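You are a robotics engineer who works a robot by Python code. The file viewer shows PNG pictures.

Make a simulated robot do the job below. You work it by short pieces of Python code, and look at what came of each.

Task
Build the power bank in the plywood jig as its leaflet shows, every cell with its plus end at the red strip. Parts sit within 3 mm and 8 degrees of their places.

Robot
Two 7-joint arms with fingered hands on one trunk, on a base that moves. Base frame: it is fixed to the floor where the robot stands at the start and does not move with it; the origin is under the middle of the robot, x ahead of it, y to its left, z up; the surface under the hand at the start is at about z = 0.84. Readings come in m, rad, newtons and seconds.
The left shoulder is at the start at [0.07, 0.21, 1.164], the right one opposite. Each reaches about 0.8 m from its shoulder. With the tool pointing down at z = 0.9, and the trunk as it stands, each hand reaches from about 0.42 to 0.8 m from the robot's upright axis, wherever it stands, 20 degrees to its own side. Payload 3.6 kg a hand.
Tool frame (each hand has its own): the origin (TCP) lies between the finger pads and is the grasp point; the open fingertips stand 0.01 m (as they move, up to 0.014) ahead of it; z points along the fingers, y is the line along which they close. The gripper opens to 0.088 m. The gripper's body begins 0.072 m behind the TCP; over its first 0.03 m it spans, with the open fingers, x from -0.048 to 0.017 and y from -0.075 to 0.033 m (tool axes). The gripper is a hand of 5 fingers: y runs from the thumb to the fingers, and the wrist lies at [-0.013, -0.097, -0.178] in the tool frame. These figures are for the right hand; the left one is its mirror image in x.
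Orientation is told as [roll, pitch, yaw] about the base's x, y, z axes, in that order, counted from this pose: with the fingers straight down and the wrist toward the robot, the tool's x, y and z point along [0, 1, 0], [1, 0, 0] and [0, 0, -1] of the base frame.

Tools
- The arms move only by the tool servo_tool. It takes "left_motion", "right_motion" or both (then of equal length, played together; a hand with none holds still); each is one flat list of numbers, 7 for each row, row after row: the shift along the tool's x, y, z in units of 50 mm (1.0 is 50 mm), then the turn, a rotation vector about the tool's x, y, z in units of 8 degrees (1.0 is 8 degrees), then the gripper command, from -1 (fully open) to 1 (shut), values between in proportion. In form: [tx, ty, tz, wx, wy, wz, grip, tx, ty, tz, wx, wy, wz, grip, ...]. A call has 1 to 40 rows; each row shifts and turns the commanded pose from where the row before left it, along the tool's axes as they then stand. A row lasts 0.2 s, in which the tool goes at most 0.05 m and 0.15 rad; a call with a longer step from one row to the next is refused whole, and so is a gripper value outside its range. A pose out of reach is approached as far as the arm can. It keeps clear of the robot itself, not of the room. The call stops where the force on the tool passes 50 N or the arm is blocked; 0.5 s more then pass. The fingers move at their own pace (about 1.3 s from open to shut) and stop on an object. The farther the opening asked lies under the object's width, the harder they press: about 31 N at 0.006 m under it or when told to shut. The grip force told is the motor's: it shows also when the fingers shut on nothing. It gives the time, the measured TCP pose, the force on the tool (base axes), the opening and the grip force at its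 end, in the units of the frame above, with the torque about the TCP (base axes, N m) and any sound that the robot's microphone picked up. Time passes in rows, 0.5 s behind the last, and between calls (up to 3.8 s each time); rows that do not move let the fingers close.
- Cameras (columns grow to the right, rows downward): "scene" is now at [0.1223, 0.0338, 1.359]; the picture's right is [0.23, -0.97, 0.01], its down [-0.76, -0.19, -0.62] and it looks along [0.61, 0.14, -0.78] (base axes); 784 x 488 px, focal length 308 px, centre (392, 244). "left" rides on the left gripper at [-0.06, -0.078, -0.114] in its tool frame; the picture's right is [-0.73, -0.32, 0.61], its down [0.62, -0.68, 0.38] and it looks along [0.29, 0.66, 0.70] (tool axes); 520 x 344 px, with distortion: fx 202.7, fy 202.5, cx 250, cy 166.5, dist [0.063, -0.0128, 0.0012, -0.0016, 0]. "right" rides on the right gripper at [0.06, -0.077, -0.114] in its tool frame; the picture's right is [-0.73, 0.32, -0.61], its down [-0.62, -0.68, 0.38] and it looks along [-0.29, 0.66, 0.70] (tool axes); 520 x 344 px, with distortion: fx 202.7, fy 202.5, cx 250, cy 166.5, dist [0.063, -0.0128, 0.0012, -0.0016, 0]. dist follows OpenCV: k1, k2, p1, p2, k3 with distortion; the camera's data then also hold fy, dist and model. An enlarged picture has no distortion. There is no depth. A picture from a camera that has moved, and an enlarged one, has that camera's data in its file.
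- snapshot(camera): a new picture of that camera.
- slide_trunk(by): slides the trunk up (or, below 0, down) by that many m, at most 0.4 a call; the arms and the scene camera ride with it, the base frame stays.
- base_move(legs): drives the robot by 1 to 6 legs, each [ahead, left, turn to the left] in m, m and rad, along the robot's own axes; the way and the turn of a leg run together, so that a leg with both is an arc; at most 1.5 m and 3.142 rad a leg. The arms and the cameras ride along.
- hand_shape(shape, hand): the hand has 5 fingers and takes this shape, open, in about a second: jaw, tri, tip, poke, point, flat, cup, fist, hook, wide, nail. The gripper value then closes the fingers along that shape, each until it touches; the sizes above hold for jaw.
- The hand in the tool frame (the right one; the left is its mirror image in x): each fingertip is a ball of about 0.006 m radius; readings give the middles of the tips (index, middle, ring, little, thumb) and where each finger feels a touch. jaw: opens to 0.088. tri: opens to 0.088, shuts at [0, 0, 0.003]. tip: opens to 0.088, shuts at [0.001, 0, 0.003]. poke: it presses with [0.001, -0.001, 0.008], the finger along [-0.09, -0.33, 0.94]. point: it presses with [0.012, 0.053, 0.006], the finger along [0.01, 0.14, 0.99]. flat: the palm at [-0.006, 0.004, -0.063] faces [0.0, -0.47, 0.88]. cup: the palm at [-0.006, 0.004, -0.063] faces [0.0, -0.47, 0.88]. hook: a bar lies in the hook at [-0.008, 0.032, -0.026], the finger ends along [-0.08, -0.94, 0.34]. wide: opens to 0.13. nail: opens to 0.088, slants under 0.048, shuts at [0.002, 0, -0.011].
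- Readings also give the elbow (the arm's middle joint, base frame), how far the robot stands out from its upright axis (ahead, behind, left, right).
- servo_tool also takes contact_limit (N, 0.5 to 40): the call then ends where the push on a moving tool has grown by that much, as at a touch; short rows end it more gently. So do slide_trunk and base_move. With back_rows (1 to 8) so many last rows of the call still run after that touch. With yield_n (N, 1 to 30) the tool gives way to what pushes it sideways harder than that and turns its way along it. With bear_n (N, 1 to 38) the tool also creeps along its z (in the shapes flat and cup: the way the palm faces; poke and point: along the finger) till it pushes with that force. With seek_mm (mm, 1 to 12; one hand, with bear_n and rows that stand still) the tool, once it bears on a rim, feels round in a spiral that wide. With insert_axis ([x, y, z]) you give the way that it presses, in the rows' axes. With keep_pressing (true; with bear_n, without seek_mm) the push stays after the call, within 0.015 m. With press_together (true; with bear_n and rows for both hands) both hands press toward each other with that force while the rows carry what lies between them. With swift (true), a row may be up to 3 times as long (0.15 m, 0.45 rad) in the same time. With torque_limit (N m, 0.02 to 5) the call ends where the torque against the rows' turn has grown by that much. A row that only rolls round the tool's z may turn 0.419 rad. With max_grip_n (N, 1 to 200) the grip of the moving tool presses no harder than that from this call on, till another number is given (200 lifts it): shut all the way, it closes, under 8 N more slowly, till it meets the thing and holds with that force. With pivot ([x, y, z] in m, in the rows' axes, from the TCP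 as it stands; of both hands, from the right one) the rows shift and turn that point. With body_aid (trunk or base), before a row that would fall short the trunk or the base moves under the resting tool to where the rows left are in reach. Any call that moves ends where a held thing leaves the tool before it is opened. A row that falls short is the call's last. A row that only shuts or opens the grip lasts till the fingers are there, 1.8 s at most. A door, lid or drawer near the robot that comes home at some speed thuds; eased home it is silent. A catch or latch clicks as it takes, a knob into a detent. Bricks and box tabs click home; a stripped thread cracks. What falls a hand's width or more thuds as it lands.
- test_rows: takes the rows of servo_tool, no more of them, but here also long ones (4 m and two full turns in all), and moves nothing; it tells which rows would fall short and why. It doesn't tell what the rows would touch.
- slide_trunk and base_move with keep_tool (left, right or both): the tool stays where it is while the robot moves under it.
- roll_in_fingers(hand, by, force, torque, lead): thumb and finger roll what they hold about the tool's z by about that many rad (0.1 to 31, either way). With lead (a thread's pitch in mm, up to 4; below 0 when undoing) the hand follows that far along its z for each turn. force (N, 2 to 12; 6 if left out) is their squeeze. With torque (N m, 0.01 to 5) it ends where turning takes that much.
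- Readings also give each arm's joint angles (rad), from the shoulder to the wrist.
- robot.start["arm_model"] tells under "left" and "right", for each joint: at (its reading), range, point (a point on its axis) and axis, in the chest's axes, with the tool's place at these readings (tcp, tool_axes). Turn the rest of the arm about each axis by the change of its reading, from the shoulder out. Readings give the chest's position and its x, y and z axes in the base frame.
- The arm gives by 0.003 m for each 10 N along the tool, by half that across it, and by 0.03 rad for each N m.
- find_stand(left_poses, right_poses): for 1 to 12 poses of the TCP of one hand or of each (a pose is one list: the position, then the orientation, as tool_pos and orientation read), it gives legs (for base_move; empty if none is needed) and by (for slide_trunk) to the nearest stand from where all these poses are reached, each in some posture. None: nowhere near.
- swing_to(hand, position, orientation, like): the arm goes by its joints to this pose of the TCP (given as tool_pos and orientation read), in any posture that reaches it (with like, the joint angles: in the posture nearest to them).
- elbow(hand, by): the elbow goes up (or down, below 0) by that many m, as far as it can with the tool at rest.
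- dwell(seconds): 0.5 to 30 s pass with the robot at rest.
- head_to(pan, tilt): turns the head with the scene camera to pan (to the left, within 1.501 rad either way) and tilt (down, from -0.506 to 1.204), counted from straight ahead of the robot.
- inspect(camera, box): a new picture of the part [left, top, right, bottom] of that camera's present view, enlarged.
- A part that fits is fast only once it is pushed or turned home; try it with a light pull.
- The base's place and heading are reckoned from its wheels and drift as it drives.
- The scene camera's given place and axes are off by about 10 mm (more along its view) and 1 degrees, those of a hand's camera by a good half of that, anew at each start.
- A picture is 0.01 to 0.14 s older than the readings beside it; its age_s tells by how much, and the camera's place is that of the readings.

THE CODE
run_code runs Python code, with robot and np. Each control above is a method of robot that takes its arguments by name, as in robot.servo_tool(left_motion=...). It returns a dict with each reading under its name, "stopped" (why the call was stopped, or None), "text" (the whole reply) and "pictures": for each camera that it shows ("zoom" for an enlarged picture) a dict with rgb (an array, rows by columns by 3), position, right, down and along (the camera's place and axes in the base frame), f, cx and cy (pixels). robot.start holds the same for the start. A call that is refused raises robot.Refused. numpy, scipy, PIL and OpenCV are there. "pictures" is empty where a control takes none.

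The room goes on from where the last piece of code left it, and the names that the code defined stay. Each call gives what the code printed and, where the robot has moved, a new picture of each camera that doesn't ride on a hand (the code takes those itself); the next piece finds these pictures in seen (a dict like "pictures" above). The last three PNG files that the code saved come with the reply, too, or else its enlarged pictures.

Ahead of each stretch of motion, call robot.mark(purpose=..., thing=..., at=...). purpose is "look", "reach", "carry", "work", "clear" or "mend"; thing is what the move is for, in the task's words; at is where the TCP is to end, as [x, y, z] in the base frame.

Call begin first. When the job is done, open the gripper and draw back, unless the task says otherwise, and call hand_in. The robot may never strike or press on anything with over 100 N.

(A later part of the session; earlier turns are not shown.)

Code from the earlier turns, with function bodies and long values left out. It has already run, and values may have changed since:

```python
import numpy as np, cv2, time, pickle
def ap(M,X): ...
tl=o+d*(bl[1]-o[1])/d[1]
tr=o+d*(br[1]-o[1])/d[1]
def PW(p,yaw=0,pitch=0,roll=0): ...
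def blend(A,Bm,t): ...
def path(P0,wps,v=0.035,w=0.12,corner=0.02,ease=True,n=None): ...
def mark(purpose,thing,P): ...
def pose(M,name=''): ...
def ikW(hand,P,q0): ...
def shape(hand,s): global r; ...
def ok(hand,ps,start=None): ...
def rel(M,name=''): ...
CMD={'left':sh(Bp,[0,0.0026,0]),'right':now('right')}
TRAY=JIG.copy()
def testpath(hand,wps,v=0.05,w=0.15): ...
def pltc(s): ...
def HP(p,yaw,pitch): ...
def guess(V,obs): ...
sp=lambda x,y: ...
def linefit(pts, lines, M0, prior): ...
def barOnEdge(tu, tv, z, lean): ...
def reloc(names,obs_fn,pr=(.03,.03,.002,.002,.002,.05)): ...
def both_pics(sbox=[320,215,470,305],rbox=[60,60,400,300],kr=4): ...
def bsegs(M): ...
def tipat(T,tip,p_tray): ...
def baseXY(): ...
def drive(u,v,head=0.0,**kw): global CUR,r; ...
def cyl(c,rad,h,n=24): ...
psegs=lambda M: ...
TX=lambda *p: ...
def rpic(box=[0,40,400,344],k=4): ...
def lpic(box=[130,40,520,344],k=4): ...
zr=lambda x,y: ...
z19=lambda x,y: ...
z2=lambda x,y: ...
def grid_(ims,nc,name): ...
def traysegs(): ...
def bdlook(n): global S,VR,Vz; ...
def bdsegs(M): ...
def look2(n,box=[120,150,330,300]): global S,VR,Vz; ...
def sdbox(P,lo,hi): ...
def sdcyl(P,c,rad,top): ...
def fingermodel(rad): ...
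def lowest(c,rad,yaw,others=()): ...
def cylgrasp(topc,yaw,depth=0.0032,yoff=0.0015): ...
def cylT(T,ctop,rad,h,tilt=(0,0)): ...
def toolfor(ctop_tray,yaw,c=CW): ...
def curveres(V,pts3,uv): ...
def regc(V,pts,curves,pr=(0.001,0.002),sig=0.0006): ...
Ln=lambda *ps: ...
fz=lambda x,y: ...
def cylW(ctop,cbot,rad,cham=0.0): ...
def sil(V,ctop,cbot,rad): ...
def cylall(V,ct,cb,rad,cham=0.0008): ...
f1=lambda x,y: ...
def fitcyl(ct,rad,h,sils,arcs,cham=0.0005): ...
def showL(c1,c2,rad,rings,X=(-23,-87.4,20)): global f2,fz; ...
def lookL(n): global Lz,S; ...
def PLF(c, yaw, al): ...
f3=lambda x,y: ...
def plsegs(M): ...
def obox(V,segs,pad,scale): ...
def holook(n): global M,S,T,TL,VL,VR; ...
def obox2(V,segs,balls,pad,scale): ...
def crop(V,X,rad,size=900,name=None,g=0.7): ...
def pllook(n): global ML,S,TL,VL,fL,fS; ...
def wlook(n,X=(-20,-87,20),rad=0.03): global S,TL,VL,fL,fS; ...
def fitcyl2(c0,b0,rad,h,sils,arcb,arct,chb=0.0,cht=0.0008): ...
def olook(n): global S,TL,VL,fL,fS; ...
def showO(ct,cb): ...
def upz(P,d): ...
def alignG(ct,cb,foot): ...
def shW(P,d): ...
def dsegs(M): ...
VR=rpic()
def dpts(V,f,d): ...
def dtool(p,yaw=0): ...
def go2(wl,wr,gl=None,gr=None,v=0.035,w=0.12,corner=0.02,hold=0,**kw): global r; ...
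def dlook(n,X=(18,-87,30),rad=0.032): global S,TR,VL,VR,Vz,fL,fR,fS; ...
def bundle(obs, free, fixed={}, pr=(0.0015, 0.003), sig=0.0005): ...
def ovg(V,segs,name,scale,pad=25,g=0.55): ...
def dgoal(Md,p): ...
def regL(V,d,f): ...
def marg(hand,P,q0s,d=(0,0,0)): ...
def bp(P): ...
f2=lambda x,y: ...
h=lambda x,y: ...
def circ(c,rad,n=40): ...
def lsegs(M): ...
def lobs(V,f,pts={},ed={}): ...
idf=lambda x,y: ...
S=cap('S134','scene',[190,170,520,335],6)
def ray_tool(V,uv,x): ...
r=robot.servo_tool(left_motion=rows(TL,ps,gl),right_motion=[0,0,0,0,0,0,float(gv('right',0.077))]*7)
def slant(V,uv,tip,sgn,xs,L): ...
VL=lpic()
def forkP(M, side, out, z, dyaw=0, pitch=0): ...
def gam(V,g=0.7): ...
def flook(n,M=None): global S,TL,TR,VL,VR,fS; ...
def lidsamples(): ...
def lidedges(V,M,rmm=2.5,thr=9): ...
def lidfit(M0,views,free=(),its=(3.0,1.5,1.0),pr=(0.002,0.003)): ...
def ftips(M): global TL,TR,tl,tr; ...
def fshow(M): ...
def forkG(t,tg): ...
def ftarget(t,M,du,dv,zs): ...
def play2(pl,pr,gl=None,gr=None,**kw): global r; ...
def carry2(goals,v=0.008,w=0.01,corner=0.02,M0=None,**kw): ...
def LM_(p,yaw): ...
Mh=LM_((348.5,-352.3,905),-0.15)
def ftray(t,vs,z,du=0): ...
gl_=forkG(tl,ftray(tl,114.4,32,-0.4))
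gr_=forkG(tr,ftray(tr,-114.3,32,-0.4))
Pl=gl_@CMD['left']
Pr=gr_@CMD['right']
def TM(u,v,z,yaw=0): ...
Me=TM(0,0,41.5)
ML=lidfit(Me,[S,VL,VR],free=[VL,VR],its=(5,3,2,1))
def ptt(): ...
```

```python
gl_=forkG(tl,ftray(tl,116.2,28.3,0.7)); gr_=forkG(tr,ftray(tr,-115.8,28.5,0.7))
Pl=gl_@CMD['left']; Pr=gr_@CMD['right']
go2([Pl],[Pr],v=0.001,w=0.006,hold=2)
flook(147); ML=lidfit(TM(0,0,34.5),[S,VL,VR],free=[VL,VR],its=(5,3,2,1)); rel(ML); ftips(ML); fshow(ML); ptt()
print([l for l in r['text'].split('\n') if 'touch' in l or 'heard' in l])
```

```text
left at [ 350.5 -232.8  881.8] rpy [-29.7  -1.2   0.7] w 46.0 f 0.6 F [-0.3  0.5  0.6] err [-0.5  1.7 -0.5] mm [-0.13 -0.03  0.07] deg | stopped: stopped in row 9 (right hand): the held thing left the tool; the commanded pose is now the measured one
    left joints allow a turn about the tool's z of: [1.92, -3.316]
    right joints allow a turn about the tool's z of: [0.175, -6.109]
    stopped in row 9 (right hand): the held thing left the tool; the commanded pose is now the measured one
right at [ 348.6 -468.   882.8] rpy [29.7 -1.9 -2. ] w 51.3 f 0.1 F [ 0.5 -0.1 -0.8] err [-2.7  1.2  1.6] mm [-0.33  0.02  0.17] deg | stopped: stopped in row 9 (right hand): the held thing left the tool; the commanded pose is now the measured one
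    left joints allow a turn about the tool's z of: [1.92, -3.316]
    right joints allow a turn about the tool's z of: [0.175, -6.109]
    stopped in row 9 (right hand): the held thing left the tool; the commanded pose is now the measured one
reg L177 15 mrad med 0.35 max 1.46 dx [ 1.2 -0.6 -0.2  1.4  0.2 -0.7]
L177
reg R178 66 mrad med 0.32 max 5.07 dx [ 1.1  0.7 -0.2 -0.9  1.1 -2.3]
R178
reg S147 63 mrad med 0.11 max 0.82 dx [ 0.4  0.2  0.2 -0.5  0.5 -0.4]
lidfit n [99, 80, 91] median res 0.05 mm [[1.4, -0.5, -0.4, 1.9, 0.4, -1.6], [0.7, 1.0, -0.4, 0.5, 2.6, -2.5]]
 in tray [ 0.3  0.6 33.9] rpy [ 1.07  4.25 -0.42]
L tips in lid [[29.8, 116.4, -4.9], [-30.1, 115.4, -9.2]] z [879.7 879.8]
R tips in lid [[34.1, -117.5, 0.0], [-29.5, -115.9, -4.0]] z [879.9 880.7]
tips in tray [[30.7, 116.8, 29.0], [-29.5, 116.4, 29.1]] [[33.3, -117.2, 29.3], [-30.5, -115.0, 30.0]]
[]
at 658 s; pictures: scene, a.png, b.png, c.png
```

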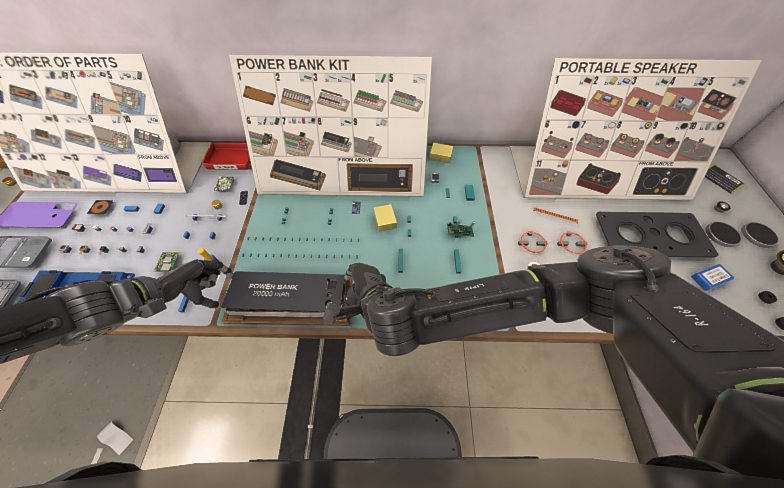

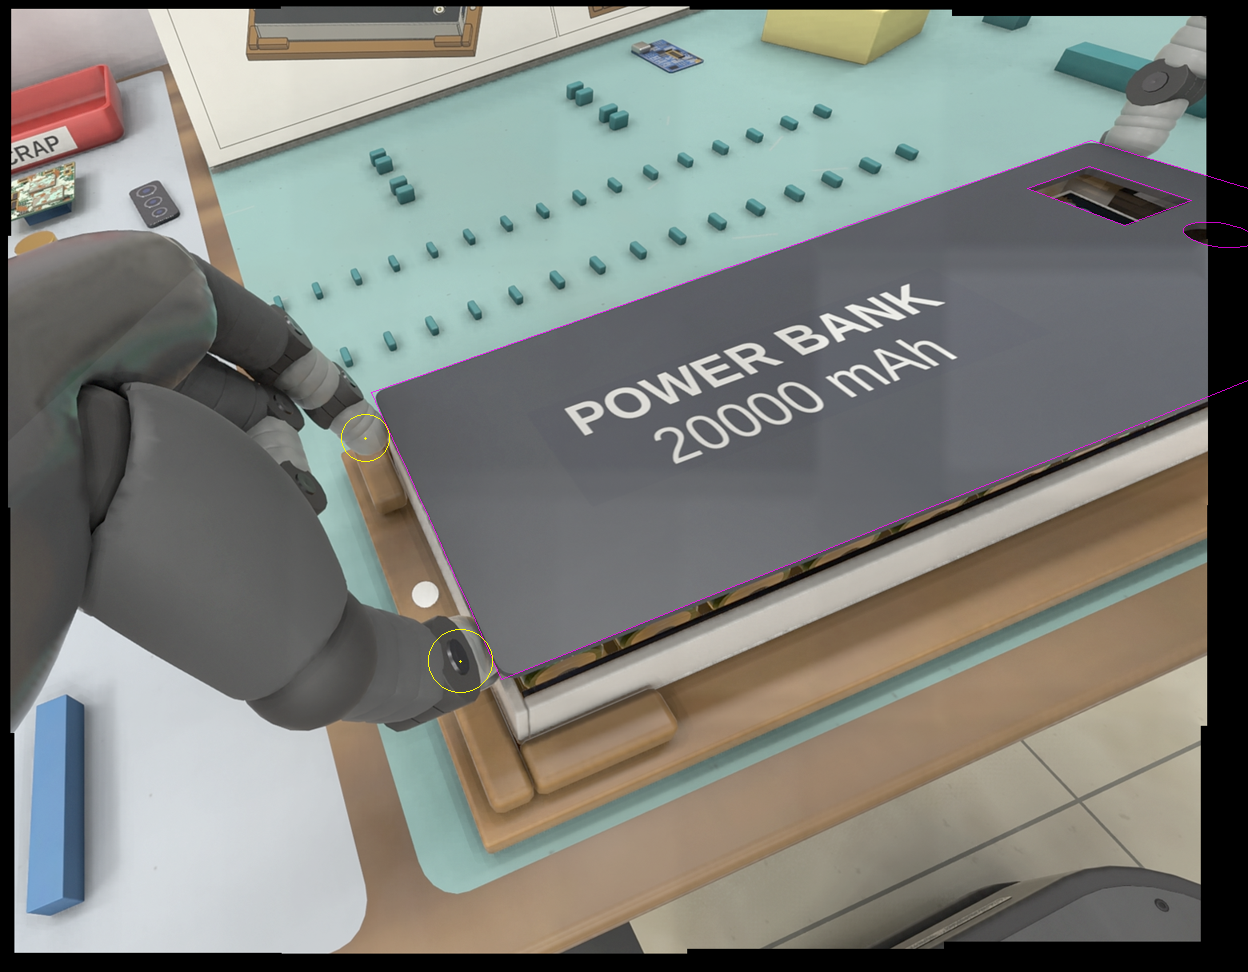

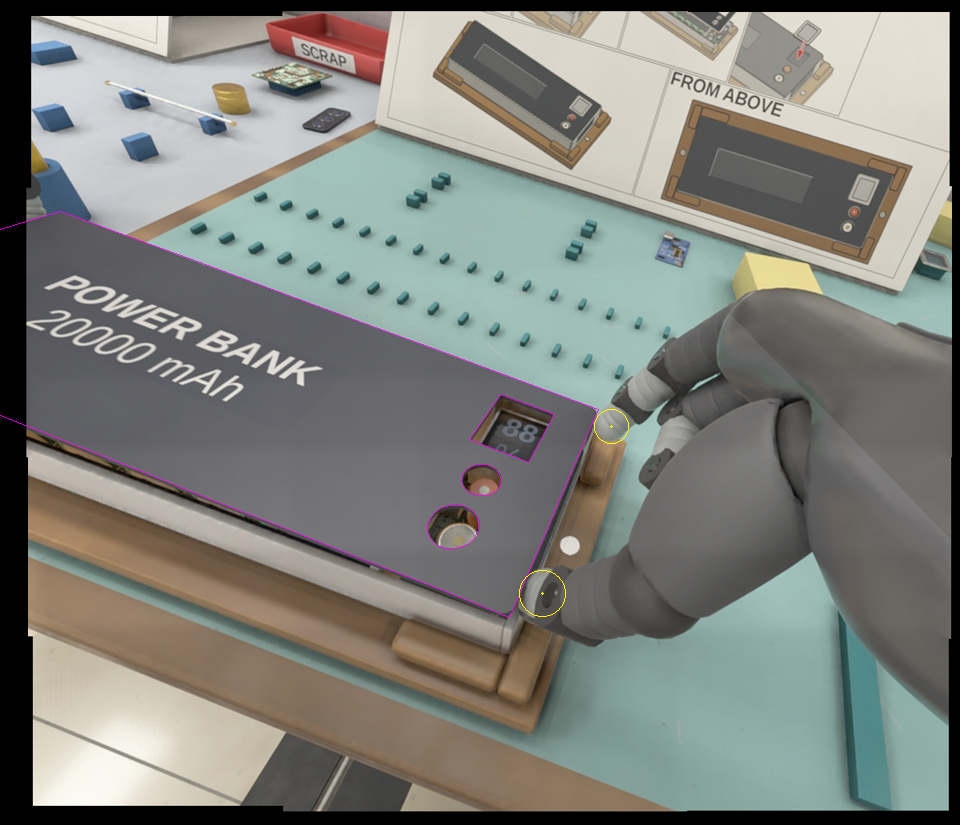

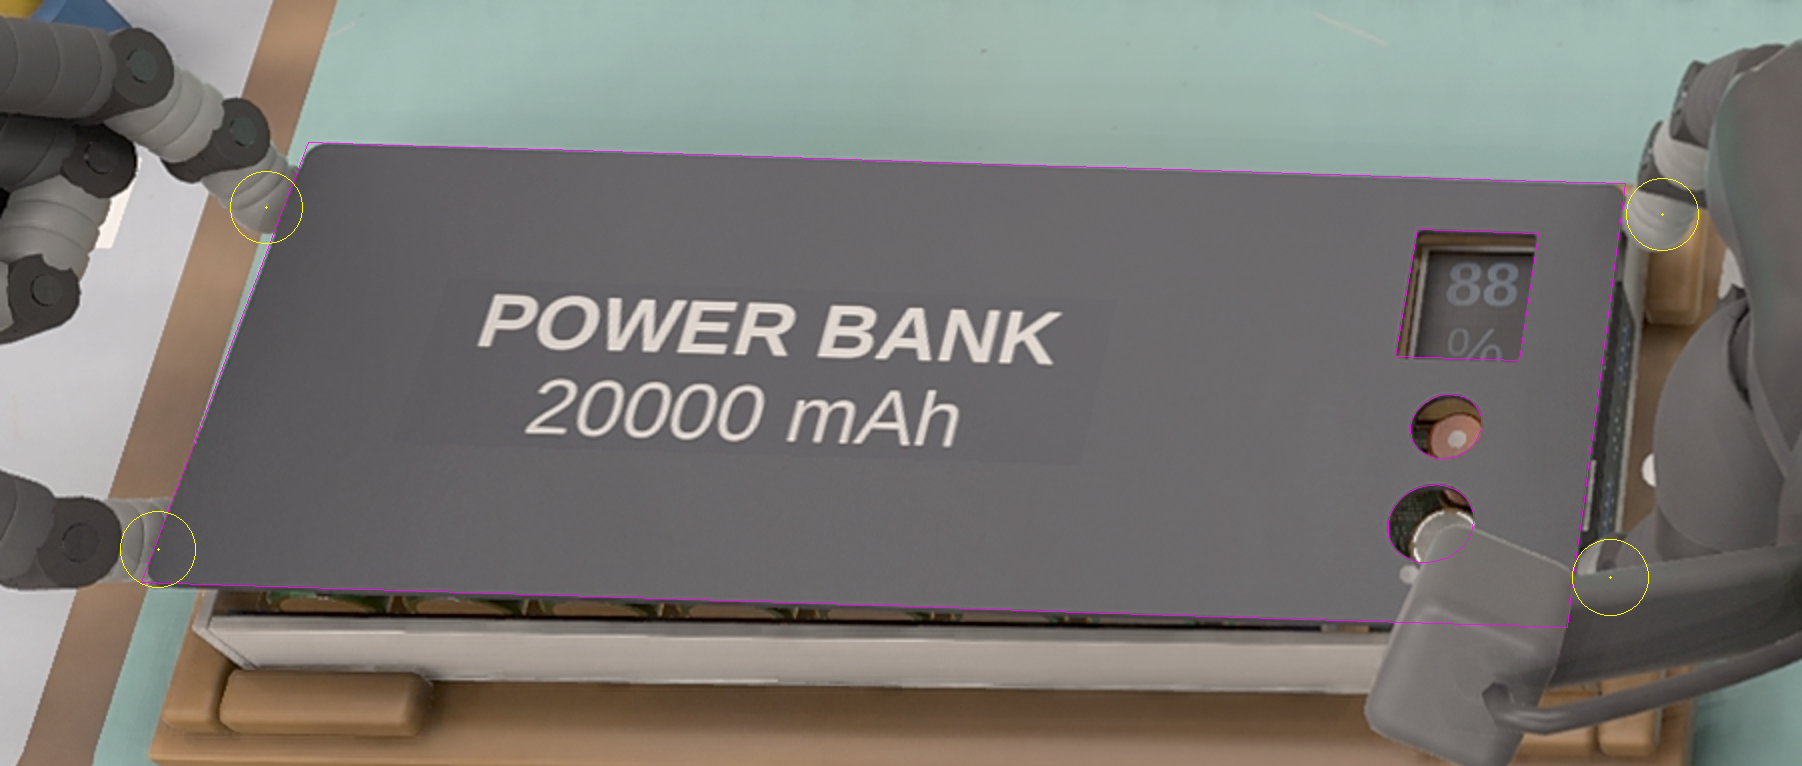

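```python
Pl=shW(CMD['left'],(0,2.6,-2.0)); Pr=shW(CMD['right'],(0,-2.8,-2.0))
go2([Pl],[Pr],v=0.001,w=0.006,hold=2)
print([l for l in r['text'].split('\n') if 'touch' in l or 'heard' in l])
flook(148); ML=lidfit(TM(0,0,28),[S,VL,VR],free=[VL,VR],its=(7,4,2,1)); rel(ML); ftips(ML); fshow(ML); ptt()
```

```text
left at [ 350.4 -231.5  882.4] rpy [-29.7  -1.4   0.7] w 47.9 f 0.2 F [0.5 0.2 0.6] err [-0.1 -1.3  2.6] mm [ 0.   -0.11  0.  ] deg | stopped: stopped in row 6 (left hand): the held thing left the tool; the commanded pose is now the measured one
    left joints allow a turn about the tool's z of: [1.92, -3.316]
    right joints allow a turn about the tool's z of: [0.698, -6.109]
    stopped in row 6 (left hand): the held thing left the tool; the commanded pose is now the measured one
right at [ 348.6 -470.3  881.2] rpy [29.7 -1.8 -2. ] w 50.9 f 0.2 F [ 0.3 -0.3 -0.4] err [0.  0.5 0.4] mm [ 0.06  0.17 -0.06] deg | stopped: stopped in row 6 (left hand): the held thing left the tool; the commanded pose is now the measured one
    left joints allow a turn about the tool's z of: [1.92, -3.316]
    right joints allow a turn about the tool's z of: [0.698, -6.109]
    stopped in row 6 (left hand): the held thing left the tool; the commanded pose is now the measured one
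[]
reg L179 19 mrad med 0.48 max 4.73 dx [-0.  -0.1  0.4 -0.   2.5  0.6]
L179
reg R180 65 mrad med 0.31 max 4.96 dx [ 1.8  1.5 -0.6 -0.3  0.2 -0.5]
R180
reg S148 65 mrad med 0.11 max 2.70 dx [ 0.4  0.2  0.2 -0.5  0.3 -0.5]
lidfit n [105, 83, 94] median res 0.05 mm [[0.5, -0.0, -0.1, 1.6, 2.0, -0.3], [1.5, 1.8, -1.1, 1.3, 1.8, -0.9]]
 in tray [-0.7  0.1 29.1] rpy [-0.08  5.03  0.14]
L tips in lid [[32.7, 118.0, 2.2], [-28.9, 117.1, -3.2]] z [879. 879.]
R tips in lid [[33.3, -119.2, 2.3], [-29.4, -117.5, -3.0]] z [879.3 879.5]
tips in tray [[31.7, 118.2, 28.3], [-30.1, 117.2, 28.3]] [[32.9, -119.0, 28.6], [-30.0, -117.5, 28.8]]
at 660 s; pictures: scene, a.png, b.png, c.png
```

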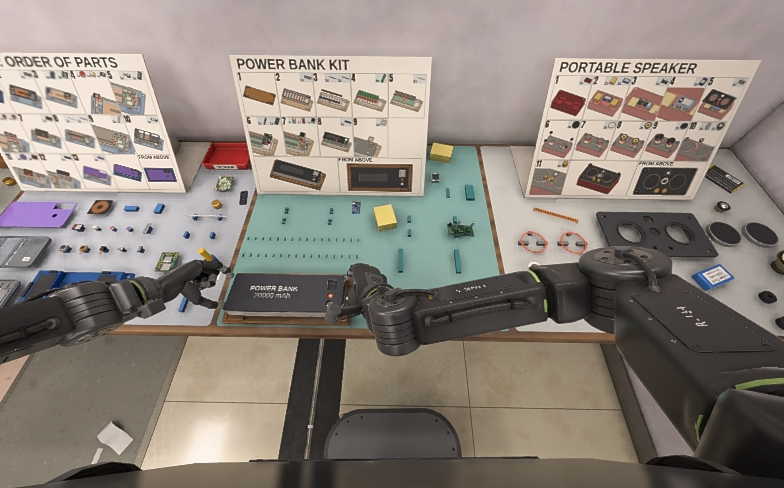

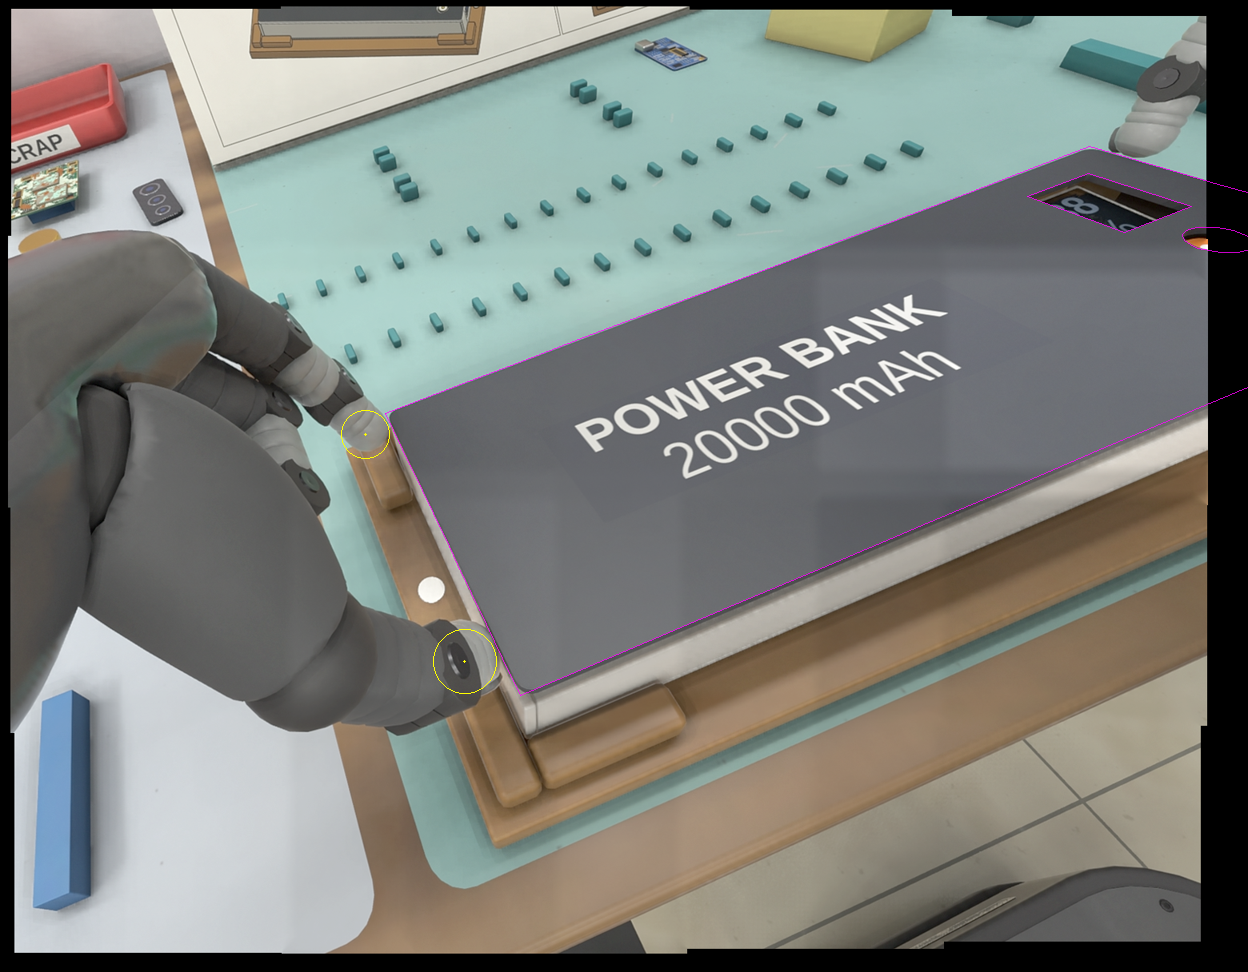

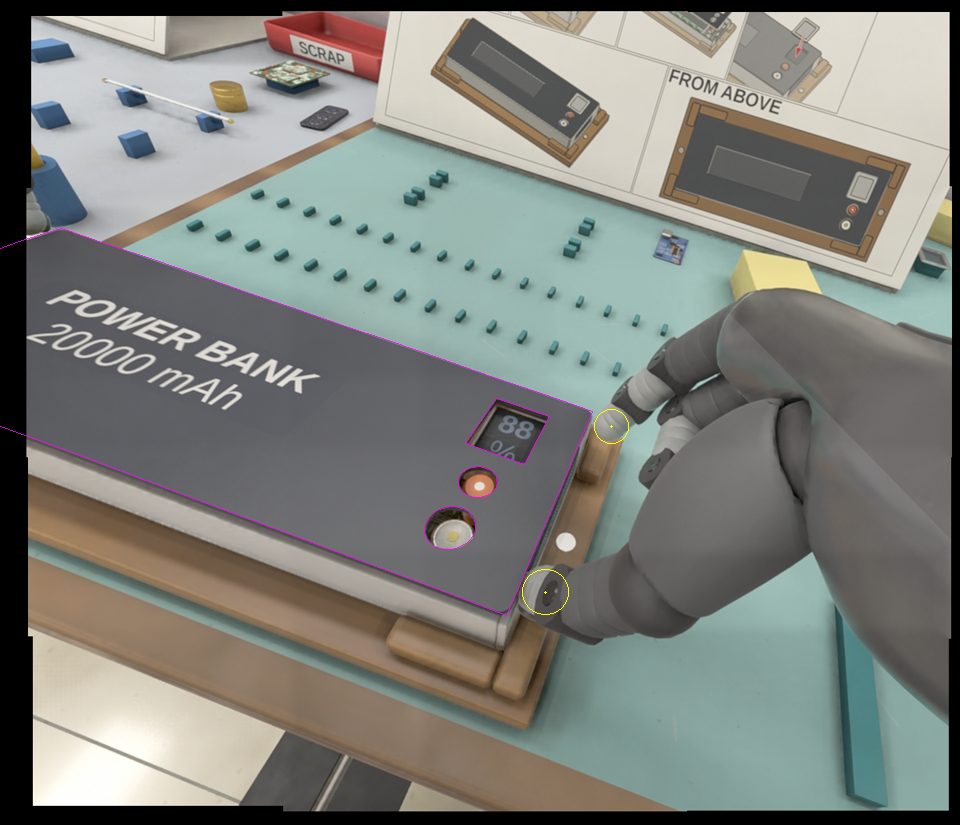

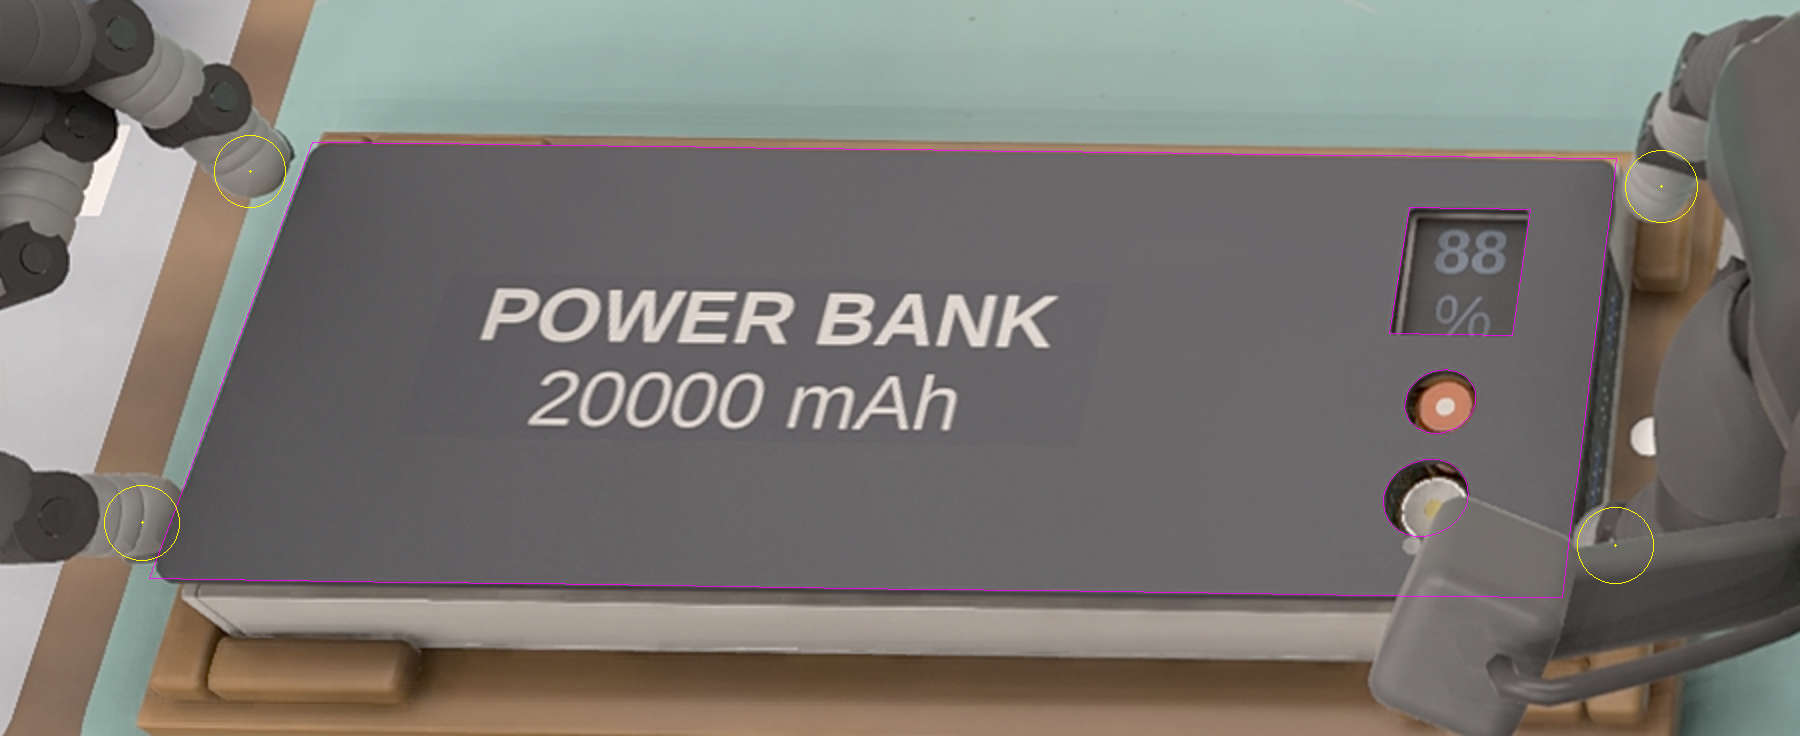

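```python
mark('clear','lid',shW(CMD['right'],(0,-5,-2)))
Pl=shW(CMD['left'],(0,2,-2.0)); Pr=shW(CMD['right'],(0,-2,-2.0))
go2([Pl,shW(Pl,(0,3,0))],[Pr,shW(Pr,(0,-3,0))],v=0.001,w=0.006,corner=0.001,hold=1)
print([l for l in r['text'].split('\n') if 'touch' in l or 'heard' in l])
flook(149); ML=lidfit(TM(0,0,26),[S,VL,VR],free=[VL,VR],its=(7,4,2,1)); rel(ML); ftips(ML); fshow(ML); ptt()
```

```text
left at [ 350.3 -226.6  880.5] rpy [-29.7  -1.4   0.7] w 47.9 f 0.1 F [-0.1  0.3  0.1] err [-0.1 -0.1  0.1] mm [0. 0. 0.] deg | stopped: None
    left joints allow a turn about the tool's z of: [1.92, -3.316]
    right joints allow a turn about the tool's z of: [0.698, -6.109]
right at [ 348.  -473.4  879.6] rpy [29.7 -1.8 -2. ] w 51.5 f 0.1 F [-0.   0.2 -0.1] err [-0.6  1.9  0.4] mm [-0.06  0.    0.06] deg | stopped: None
    left joints allow a turn about the tool's z of: [1.92, -3.316]
    right joints allow a turn about the tool's z of: [0.698, -6.109]
[]
reg L181 6 mrad med 0.51 max 4.72 dx [ 0.3  1.1  0.8 -2.2  1.8  0.9]
L181
reg R182 73 mrad med 0.39 max 5.13 dx [ 1.1 -0.4  0.3  0.1  2.4 -0.4]
R182
reg S149 67 mrad med 0.11 max 4.16 dx [ 0.2  0.1  0.1 -0.7  0.6 -0.4]
lidfit n [106, 82, 90] median res 0.06 mm [[0.7, 1.6, 1.1, -0.7, 1.1, -0.5], [1.2, -0.4, 0.0, 0.8, 2.9, -1.2]]
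 in tray [-0.7  0.2 25.3] rpy [-0.03 -0.29  0.05]
L tips in lid [[31.8, 123.0, 0.8], [-30.0, 122.0, 1.2]] z [876.8 877. ]
R tips in lid [[33.6, -123.2, 1.3], [-29.7, -121.8, 1.7]] z [877.5 877.5]
tips in tray [[31.0, 123.2, 26.2], [-30.8, 122.1, 26.3]] [[32.9, -123.0, 26.8], [-30.3, -121.6, 26.9]]
at 662 s; pictures: scene, a.png, b.png, c.png
```

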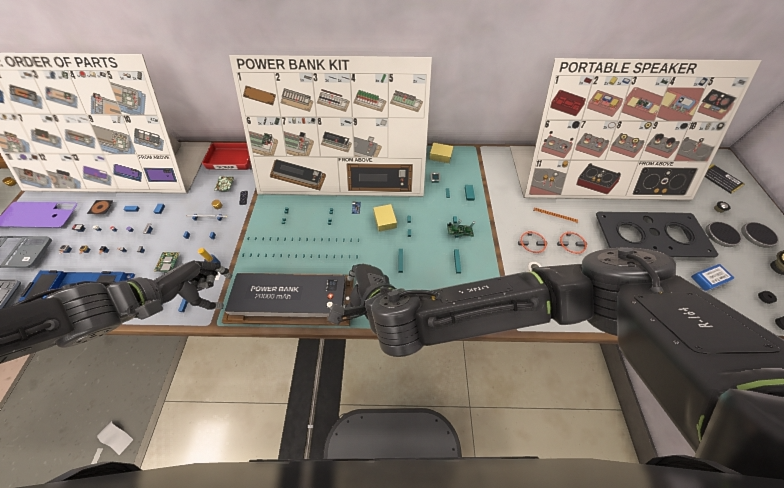

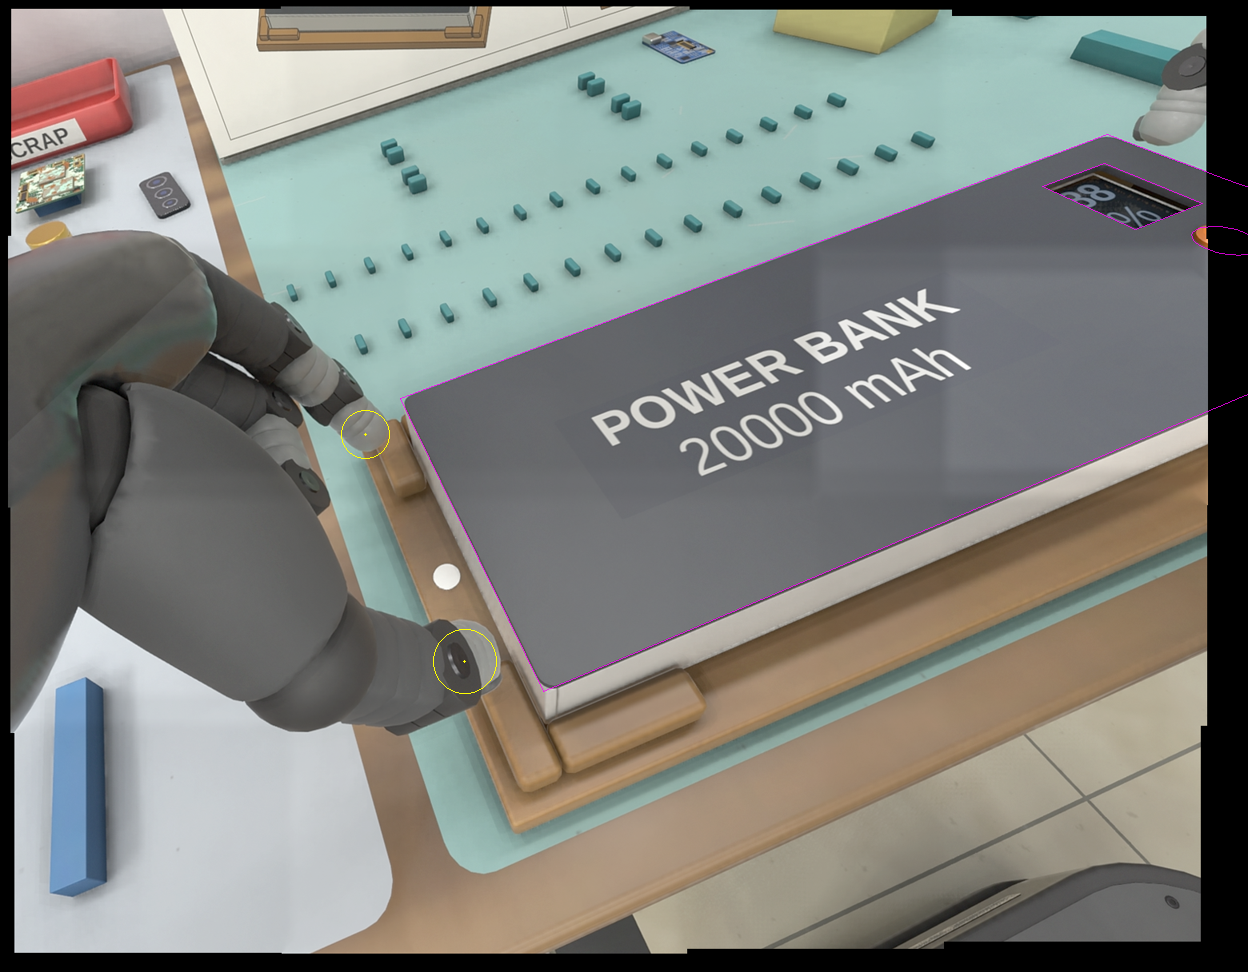

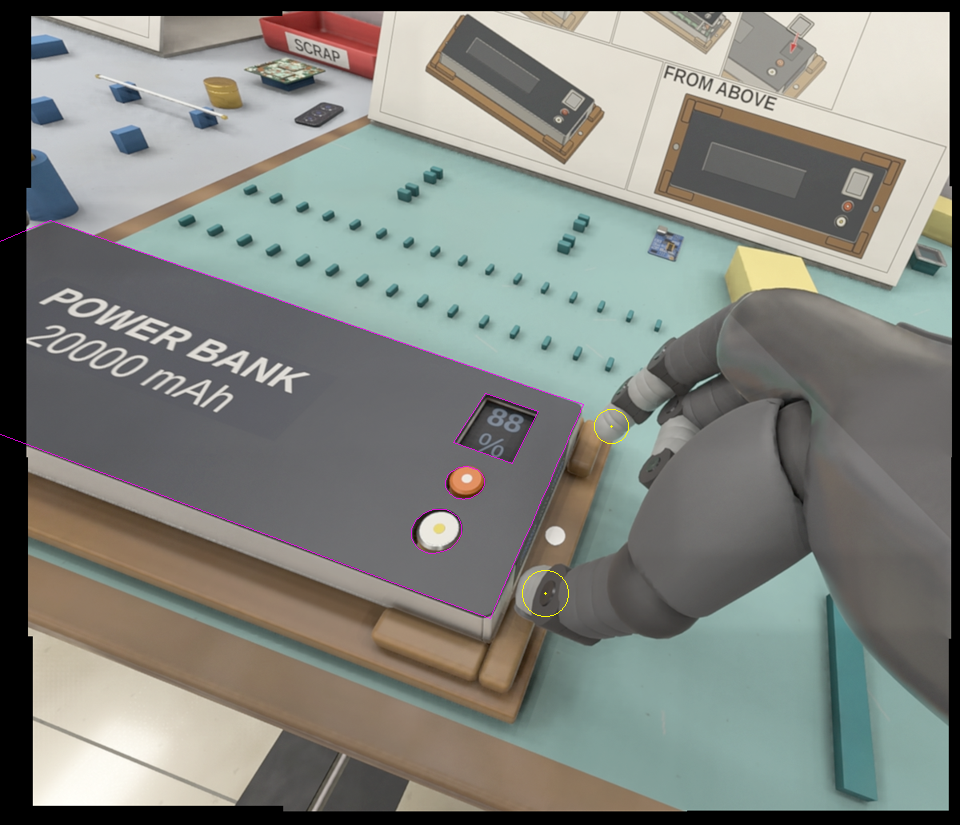

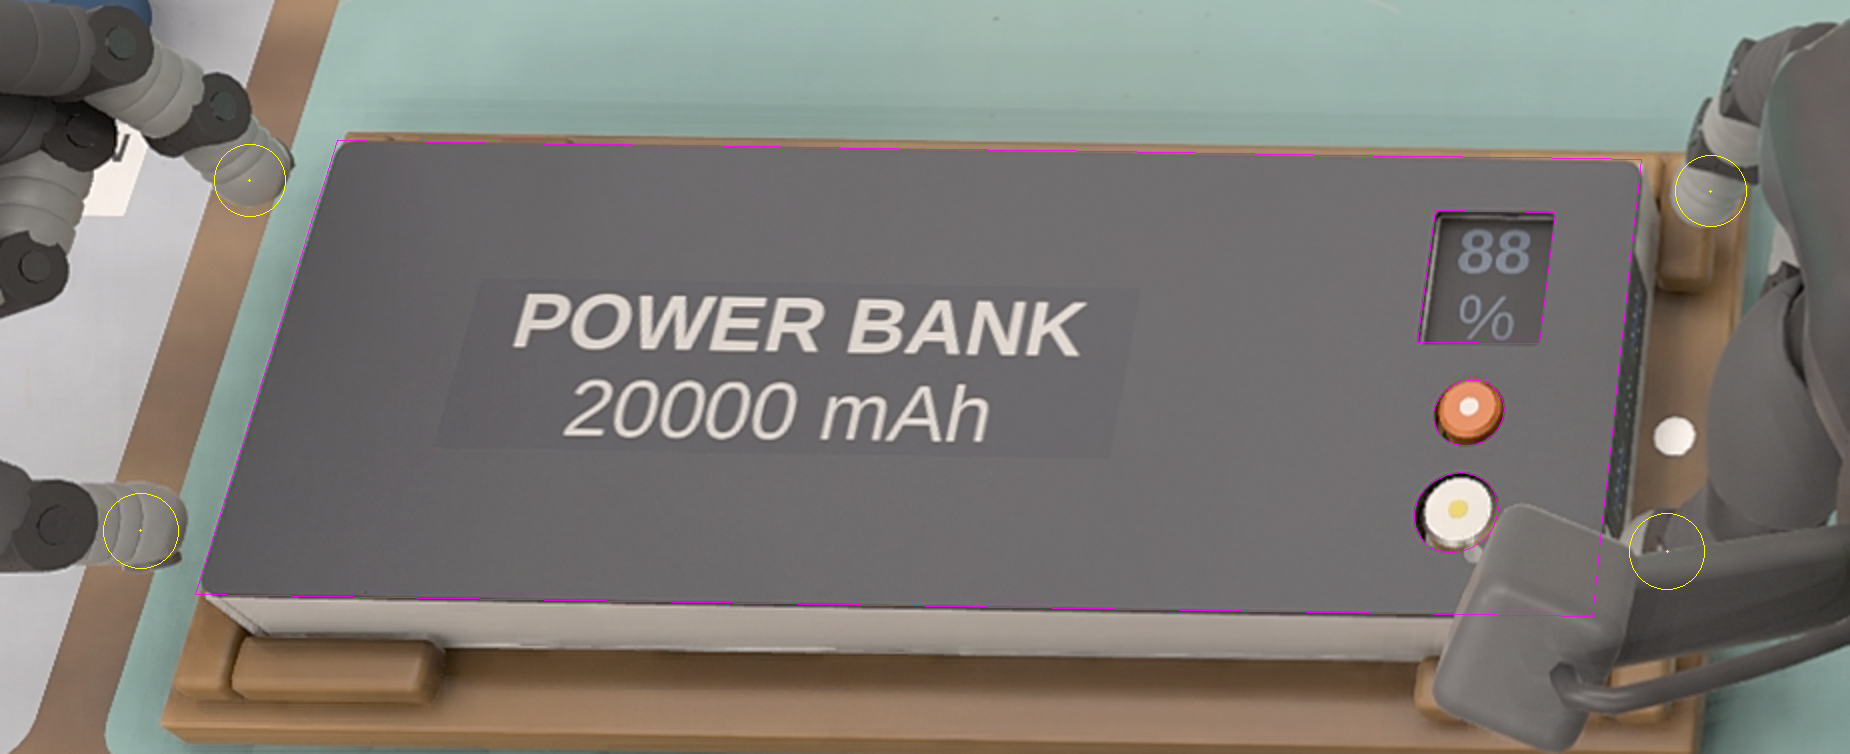

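```python
a=robot.inspect(camera='scene',box=[410,155,470,200]); b=robot.inspect(camera='scene',box=[280,118,400,195]); 
from PIL import Image
Image.fromarray(a['pictures']['zoom']['rgb']).save('a.png'); Image.fromarray(b['pictures']['zoom']['rgb']).save('b.png')
c=robot.inspect(camera='scene',box=[315,122,360,156]); Image.fromarray(c['pictures']['zoom']['rgb']).save('c.png')
import inspect as _i
print(r['left_joints'] if 'left_joints' in r else [k for k in r if 'joint' in k])
```

```text
['left_joint angles', 'right_joint angles', "left joints allow a turn about the tool's z of", "right joints allow a turn about the tool's z of"]
at 662 s; pictures: a.png, b.png, c.png
```

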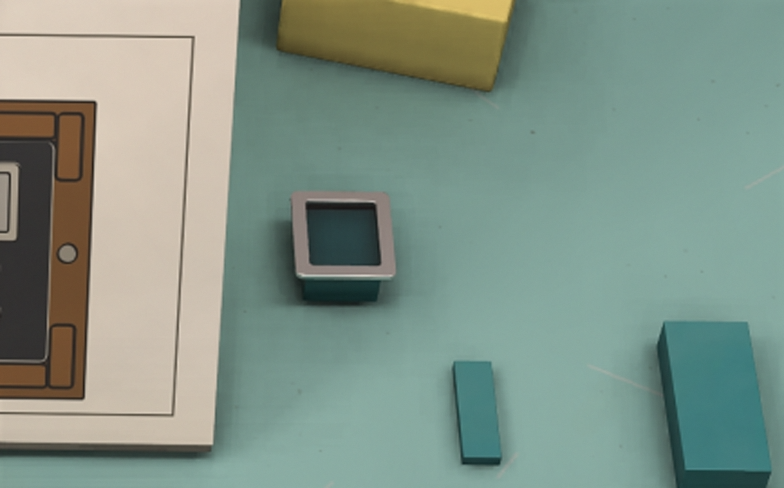

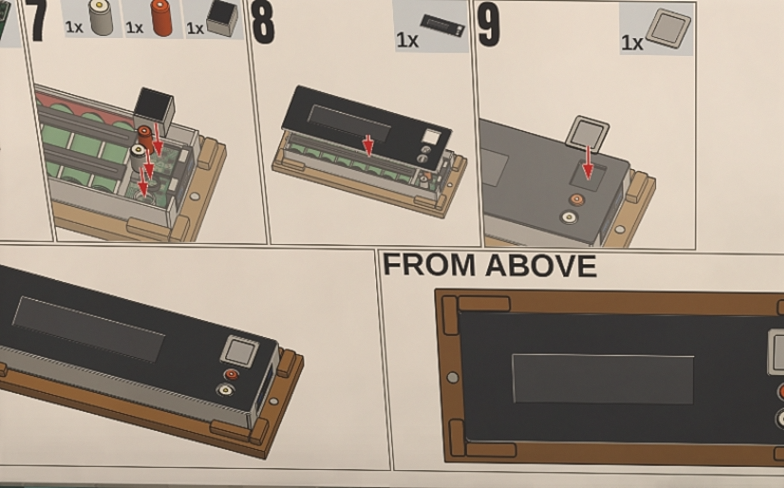

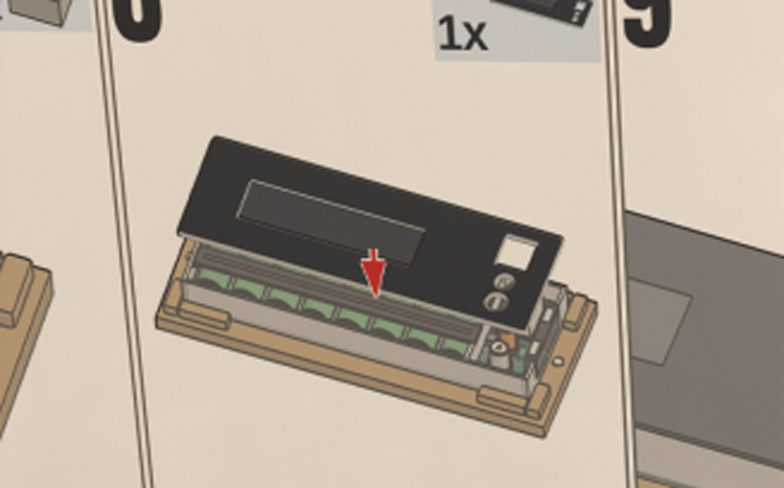

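```python
ql=np.array(r['left_joint angles']); qr=np.array(r['right_joint angles']); print(ql,qr)
for yaw in (-40,-20,0,20):
    for roll in (0,-15):
        for pitch in (0,-10):
            P=PW(TX(0,0,32),yaw,pitch,roll); print('L',yaw,pitch,roll,round(ikW('left',P,ql)[1],2),end=' | ')
    print()
for d in (0,-0.07):
  for yaw in (-30,-15,0,15):
    for pitch in (0,-10):
        print('R',d,yaw,pitch,[round(marg('right',PW(np.array(p),yaw,pitch,0),[qr],(0,0,d))[1],2) for p in ((0.68,-0.668,0.86),(0.68,-0.668,0.90),(0.55,-0.62,0.95),(0.366,-0.44,0.88),(0.366,-0.44,0.92))],end=' | ')
    print()
pose(CMD['left']); pose(CMD['right']); pose(PW(TX(0,0,32),0,0,-15)); print(r['left_elbow'],r['right_elbow'])
```

```text
[ 0.93   1.513 -1.777  1.908  0.538  0.023  1.361] [ 0.885  0.379 -1.768  1.984 -0.026 -1.23   2.145]
L -40 0 0 0.33 | L -40 -10 0 0.29 | L -40 0 -15 0.41 | L -40 -10 -15 0.41 | 
L -20 0 0 0.25 | L -20 -10 0 0.22 | L -20 0 -15 0.34 | L -20 -10 -15 0.31 | 
L 0 0 0 0.2 | L 0 -10 0 0.19 | L 0 0 -15 0.26 | L 0 -10 -15 0.24 | 
L 20 0 0 -0.03 | L 20 -10 0 0.02 | L 20 0 -15 0.21 | L 20 -10 -15 0.19 | 
R 0 -30 0 [np.float64(-0.26), np.float64(0.16), np.float64(0.21), np.float64(-0.07), np.float64(-0.07)] | R 0 -30 -10 [np.float64(0.22), np.float64(0.34), np.float64(0.16), np.float64(-0.23), np.float64(-0.22)] | 
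R 0 -15 0 [np.float64(0.12), np.float64(0.32), np.float64(0.25), np.float64(0.04), np.float64(0.03)] | R 0 -15 -10 [np.float64(0.36), np.float64(0.48), np.float64(0.19), np.float64(-0.11), np.float64(-0.1)] | 
R 0 0 0 [np.float64(0.2), np.float64(0.38), np.float64(0.31), np.float64(0.11), np.float64(0.13)] | R 0 0 -10 [np.float64(0.42), np.float64(0.57), np.float64(0.24), np.float64(0.0), np.float64(0.02)] | 
R 0 15 0 [np.float64(0.17), np.float64(0.36), np.float64(0.44), np.float64(0.17), np.float64(0.19)] | R 0 15 -10 [np.float64(0.41), np.float64(0.56), np.float64(0.4), np.float64(0.06), np.float64(0.08)] | 
R -0.07 -30 0 [np.float64(0.28), np.float64(0.26), np.float64(0.22), np.float64(-0.06), np.float64(-0.05)] | R -0.07 -30 -10 [np.float64(0.29), np.float64(0.26), np.float64(0.19), np.float64(-0.21), np.float64(-0.17)] | 
R -0.07 -15 0 [np.float64(0.42), np.float64(0.36), np.float64(0.26), np.float64(0.03), np.float64(0.04)] | R -0.07 -15 -10 [np.float64(0.43), np.float64(0.37), np.float64(0.21), np.float64(-0.09), np.float64(-0.06)] | 
R -0.07 0 0 [np.float64(0.47), np.float64(0.51), np.float64(0.3), np.float64(0.13), np.float64(0.14)] | R -0.07 0 -10 [np.float64(0.61), np.float64(0.54), np.float64(0.25), np.float64(0.03), np.float64(0.04)] | 
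R -0.07 15 0 [np.float64(0.45), np.float64(0.54), np.float64(0.38), np.float64(0.21), np.float64(0.24)] | R -0.07 15 -10 [np.float64(0.64), np.float64(0.73), np.float64(0.35), np.float64(0.1), np.float64(0.14)] | 
 [ 350.4 -226.5  880.4] rpy [178.44  29.73  89.89]
 [ 348.6 -475.3  879.2] rpy [177.98 -29.72  88.97]
 [ 348.5 -352.2  882.7] rpy [180.  15.  90.]
[0.0643, -0.0325, 1.2371] [0.5284, -0.7255, 1.0779]
at 662 s; pictures: none, as the robot has not moved
```

```python
Ppress=PW(TX(0,0,25),-15,-12,-10)
tipL=np.array([-1.7,1.1,3.2])/1000
Ph=tipat(Ppress,tipL,(0,0,62))
wl=[shW(CMD['left'],(0,2,38)),Ph]
wr=[shW(CMD['right'],(0,-3,45)),PW(np.array((0.47,-0.58,0.965)),0,0,12),PW(np.array((0.645,-0.672,0.925)),0,-4,0)]
print(testpath('left',wl),testpath('right',wr))
mark('reach','lid',tipat(Ppress,tipL,(0,0,31)))
go2(wl,wr,v=0.03,w=0.08,corner=0.015)
shape('left','poke')
print(r['text'])
```

```text
4 every row is in reach
9 every row is in reach
True True
NOT OK: left hand would fall short: row 3, 13, 14, 15 (row 3: joint 7 at its end (1 is at the shoulder); short by 0.008 m and 0.017 rad; another posture of the arm reaches the last pose; with body_aid the robot looks for a place from which the rows are in reach)
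left fingertips at the last pose, as now bent (base frame): [[0.466, -0.22, 0.918], [0.423, -0.212, 0.95], [0.418, -0.198, 0.954], [0.415, -0.189, 0.959], [0.406, -0.226, 0.904]]
Traceback (most recent call last):
  File "code374", line 8, in <module>
    go2(wl,wr,v=0.03,w=0.08,corner=0.015)
    ~~~^^^^^^^^^^^^^^^^^^^^^^^^^^^^^^^^^^
  File "code314", line 6, in go2
    if not(ok('left',pl,CMD['left']) and ok('right',pr,CMD['right'])): raise RuntimeError('short')
                                                                       ^^^^^^^^^^^^^^^^^^^^^^^^^^^
RuntimeError: short
at 662 s; pictures: scene
```

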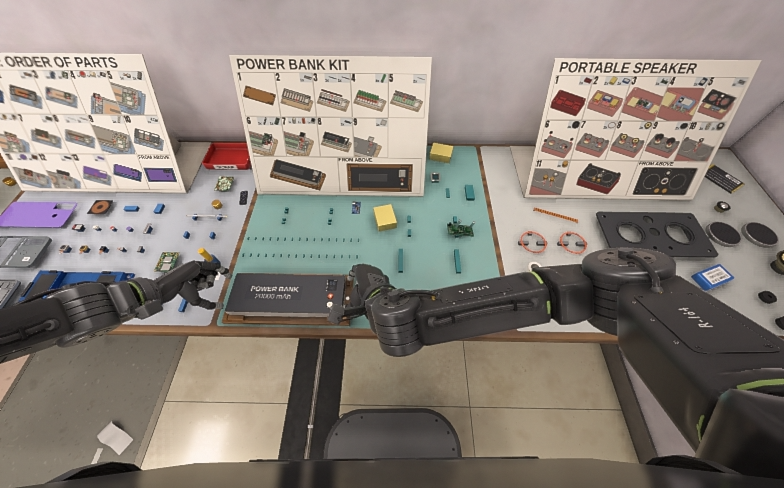

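```python
def t2(wl,wr,v,w,corner):
    pl=path(CMD['left'],wl,v,w,corner); pr=path(CMD['right'],wr,v,w,corner); n=max(len(pl),len(pr))
    pl=path(CMD['left'],wl,v,w,corner,n=n); pr=path(CMD['right'],wr,v,w,corner,n=n)
    return n,ok('left',pl,CMD['left']),ok('right',pr,CMD['right'])
for yaw,pitch,roll in ((-25,-8,-15),(-30,-10,-20),(-20,0,-20),(-35,-10,-10)):
    Ppress=PW(TX(0,0,25),yaw,pitch,roll); Ph=tipat(Ppress,tipL,(0,0,62))
    w1=blend(CMD['left'],Ph,0.25); w1[:3,3]=shW(CMD['left'],(0,0,34))[:3,3]
    print(yaw,pitch,roll,'finger dir',(Ppress[:3,:3]@np.array([0.09,-0.33,0.94])).round(2),t2([w1,Ph],wr,0.03,0.08,0.015))
```

```text
NOT OK: left hand would fall short: row 5 (row 5: joint 7 at its end (1 is at the shoulder); short by 0.009 m and 0.035 rad; another posture of the arm reaches the last pose; with body_aid the robot looks for a place from which the rows are in reach)
left fingertips at the last pose, as now bent (base frame): [[0.467, -0.225, 0.918], [0.426, -0.207, 0.949], [0.423, -0.192, 0.953], [0.422, -0.182, 0.956], [0.406, -0.221, 0.904]]
-25 -8 -15 finger dir [-0.13 -0.04 -0.99] (16, False, True)
-30 -10 -20 finger dir [-0.07 -0.1  -0.99] (16, True, True)
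NOT OK: left hand would fall short: row 6, 8, 10, 12 (row 6: joint 3, 7 at its end (1 is at the shoulder); short by 0.013 m and 0.035 rad; another posture of the arm reaches the last pose; with body_aid the robot looks for a place from which the rows are in reach)
left fingertips at the last pose, as now bent (base frame): [[0.467, -0.223, 0.914], [0.43, -0.202, 0.947], [0.427, -0.187, 0.949], [0.425, -0.177, 0.952], [0.405, -0.223, 0.908]]
-20 0 -20 finger dir [-0.28 -0.14 -0.95] (16, False, True)
NOT OK: left hand would fall short: row 6 (row 6: joint 7 at its end (1 is at the shoulder); short by 0.013 m and 0.052 rad; another posture of the arm reaches the last pose; with body_aid the robot looks for a place from which the rows are in reach)
left fingertips at the last pose, as now bent (base frame): [[0.466, -0.23, 0.918], [0.428, -0.21, 0.951], [0.427, -0.196, 0.956], [0.427, -0.186, 0.962], [0.407, -0.215, 0.905]]
-35 -10 -10 finger dir [-0.05  0.09 -0.99] (16, False, True)
at 662 s; pictures: scene
```

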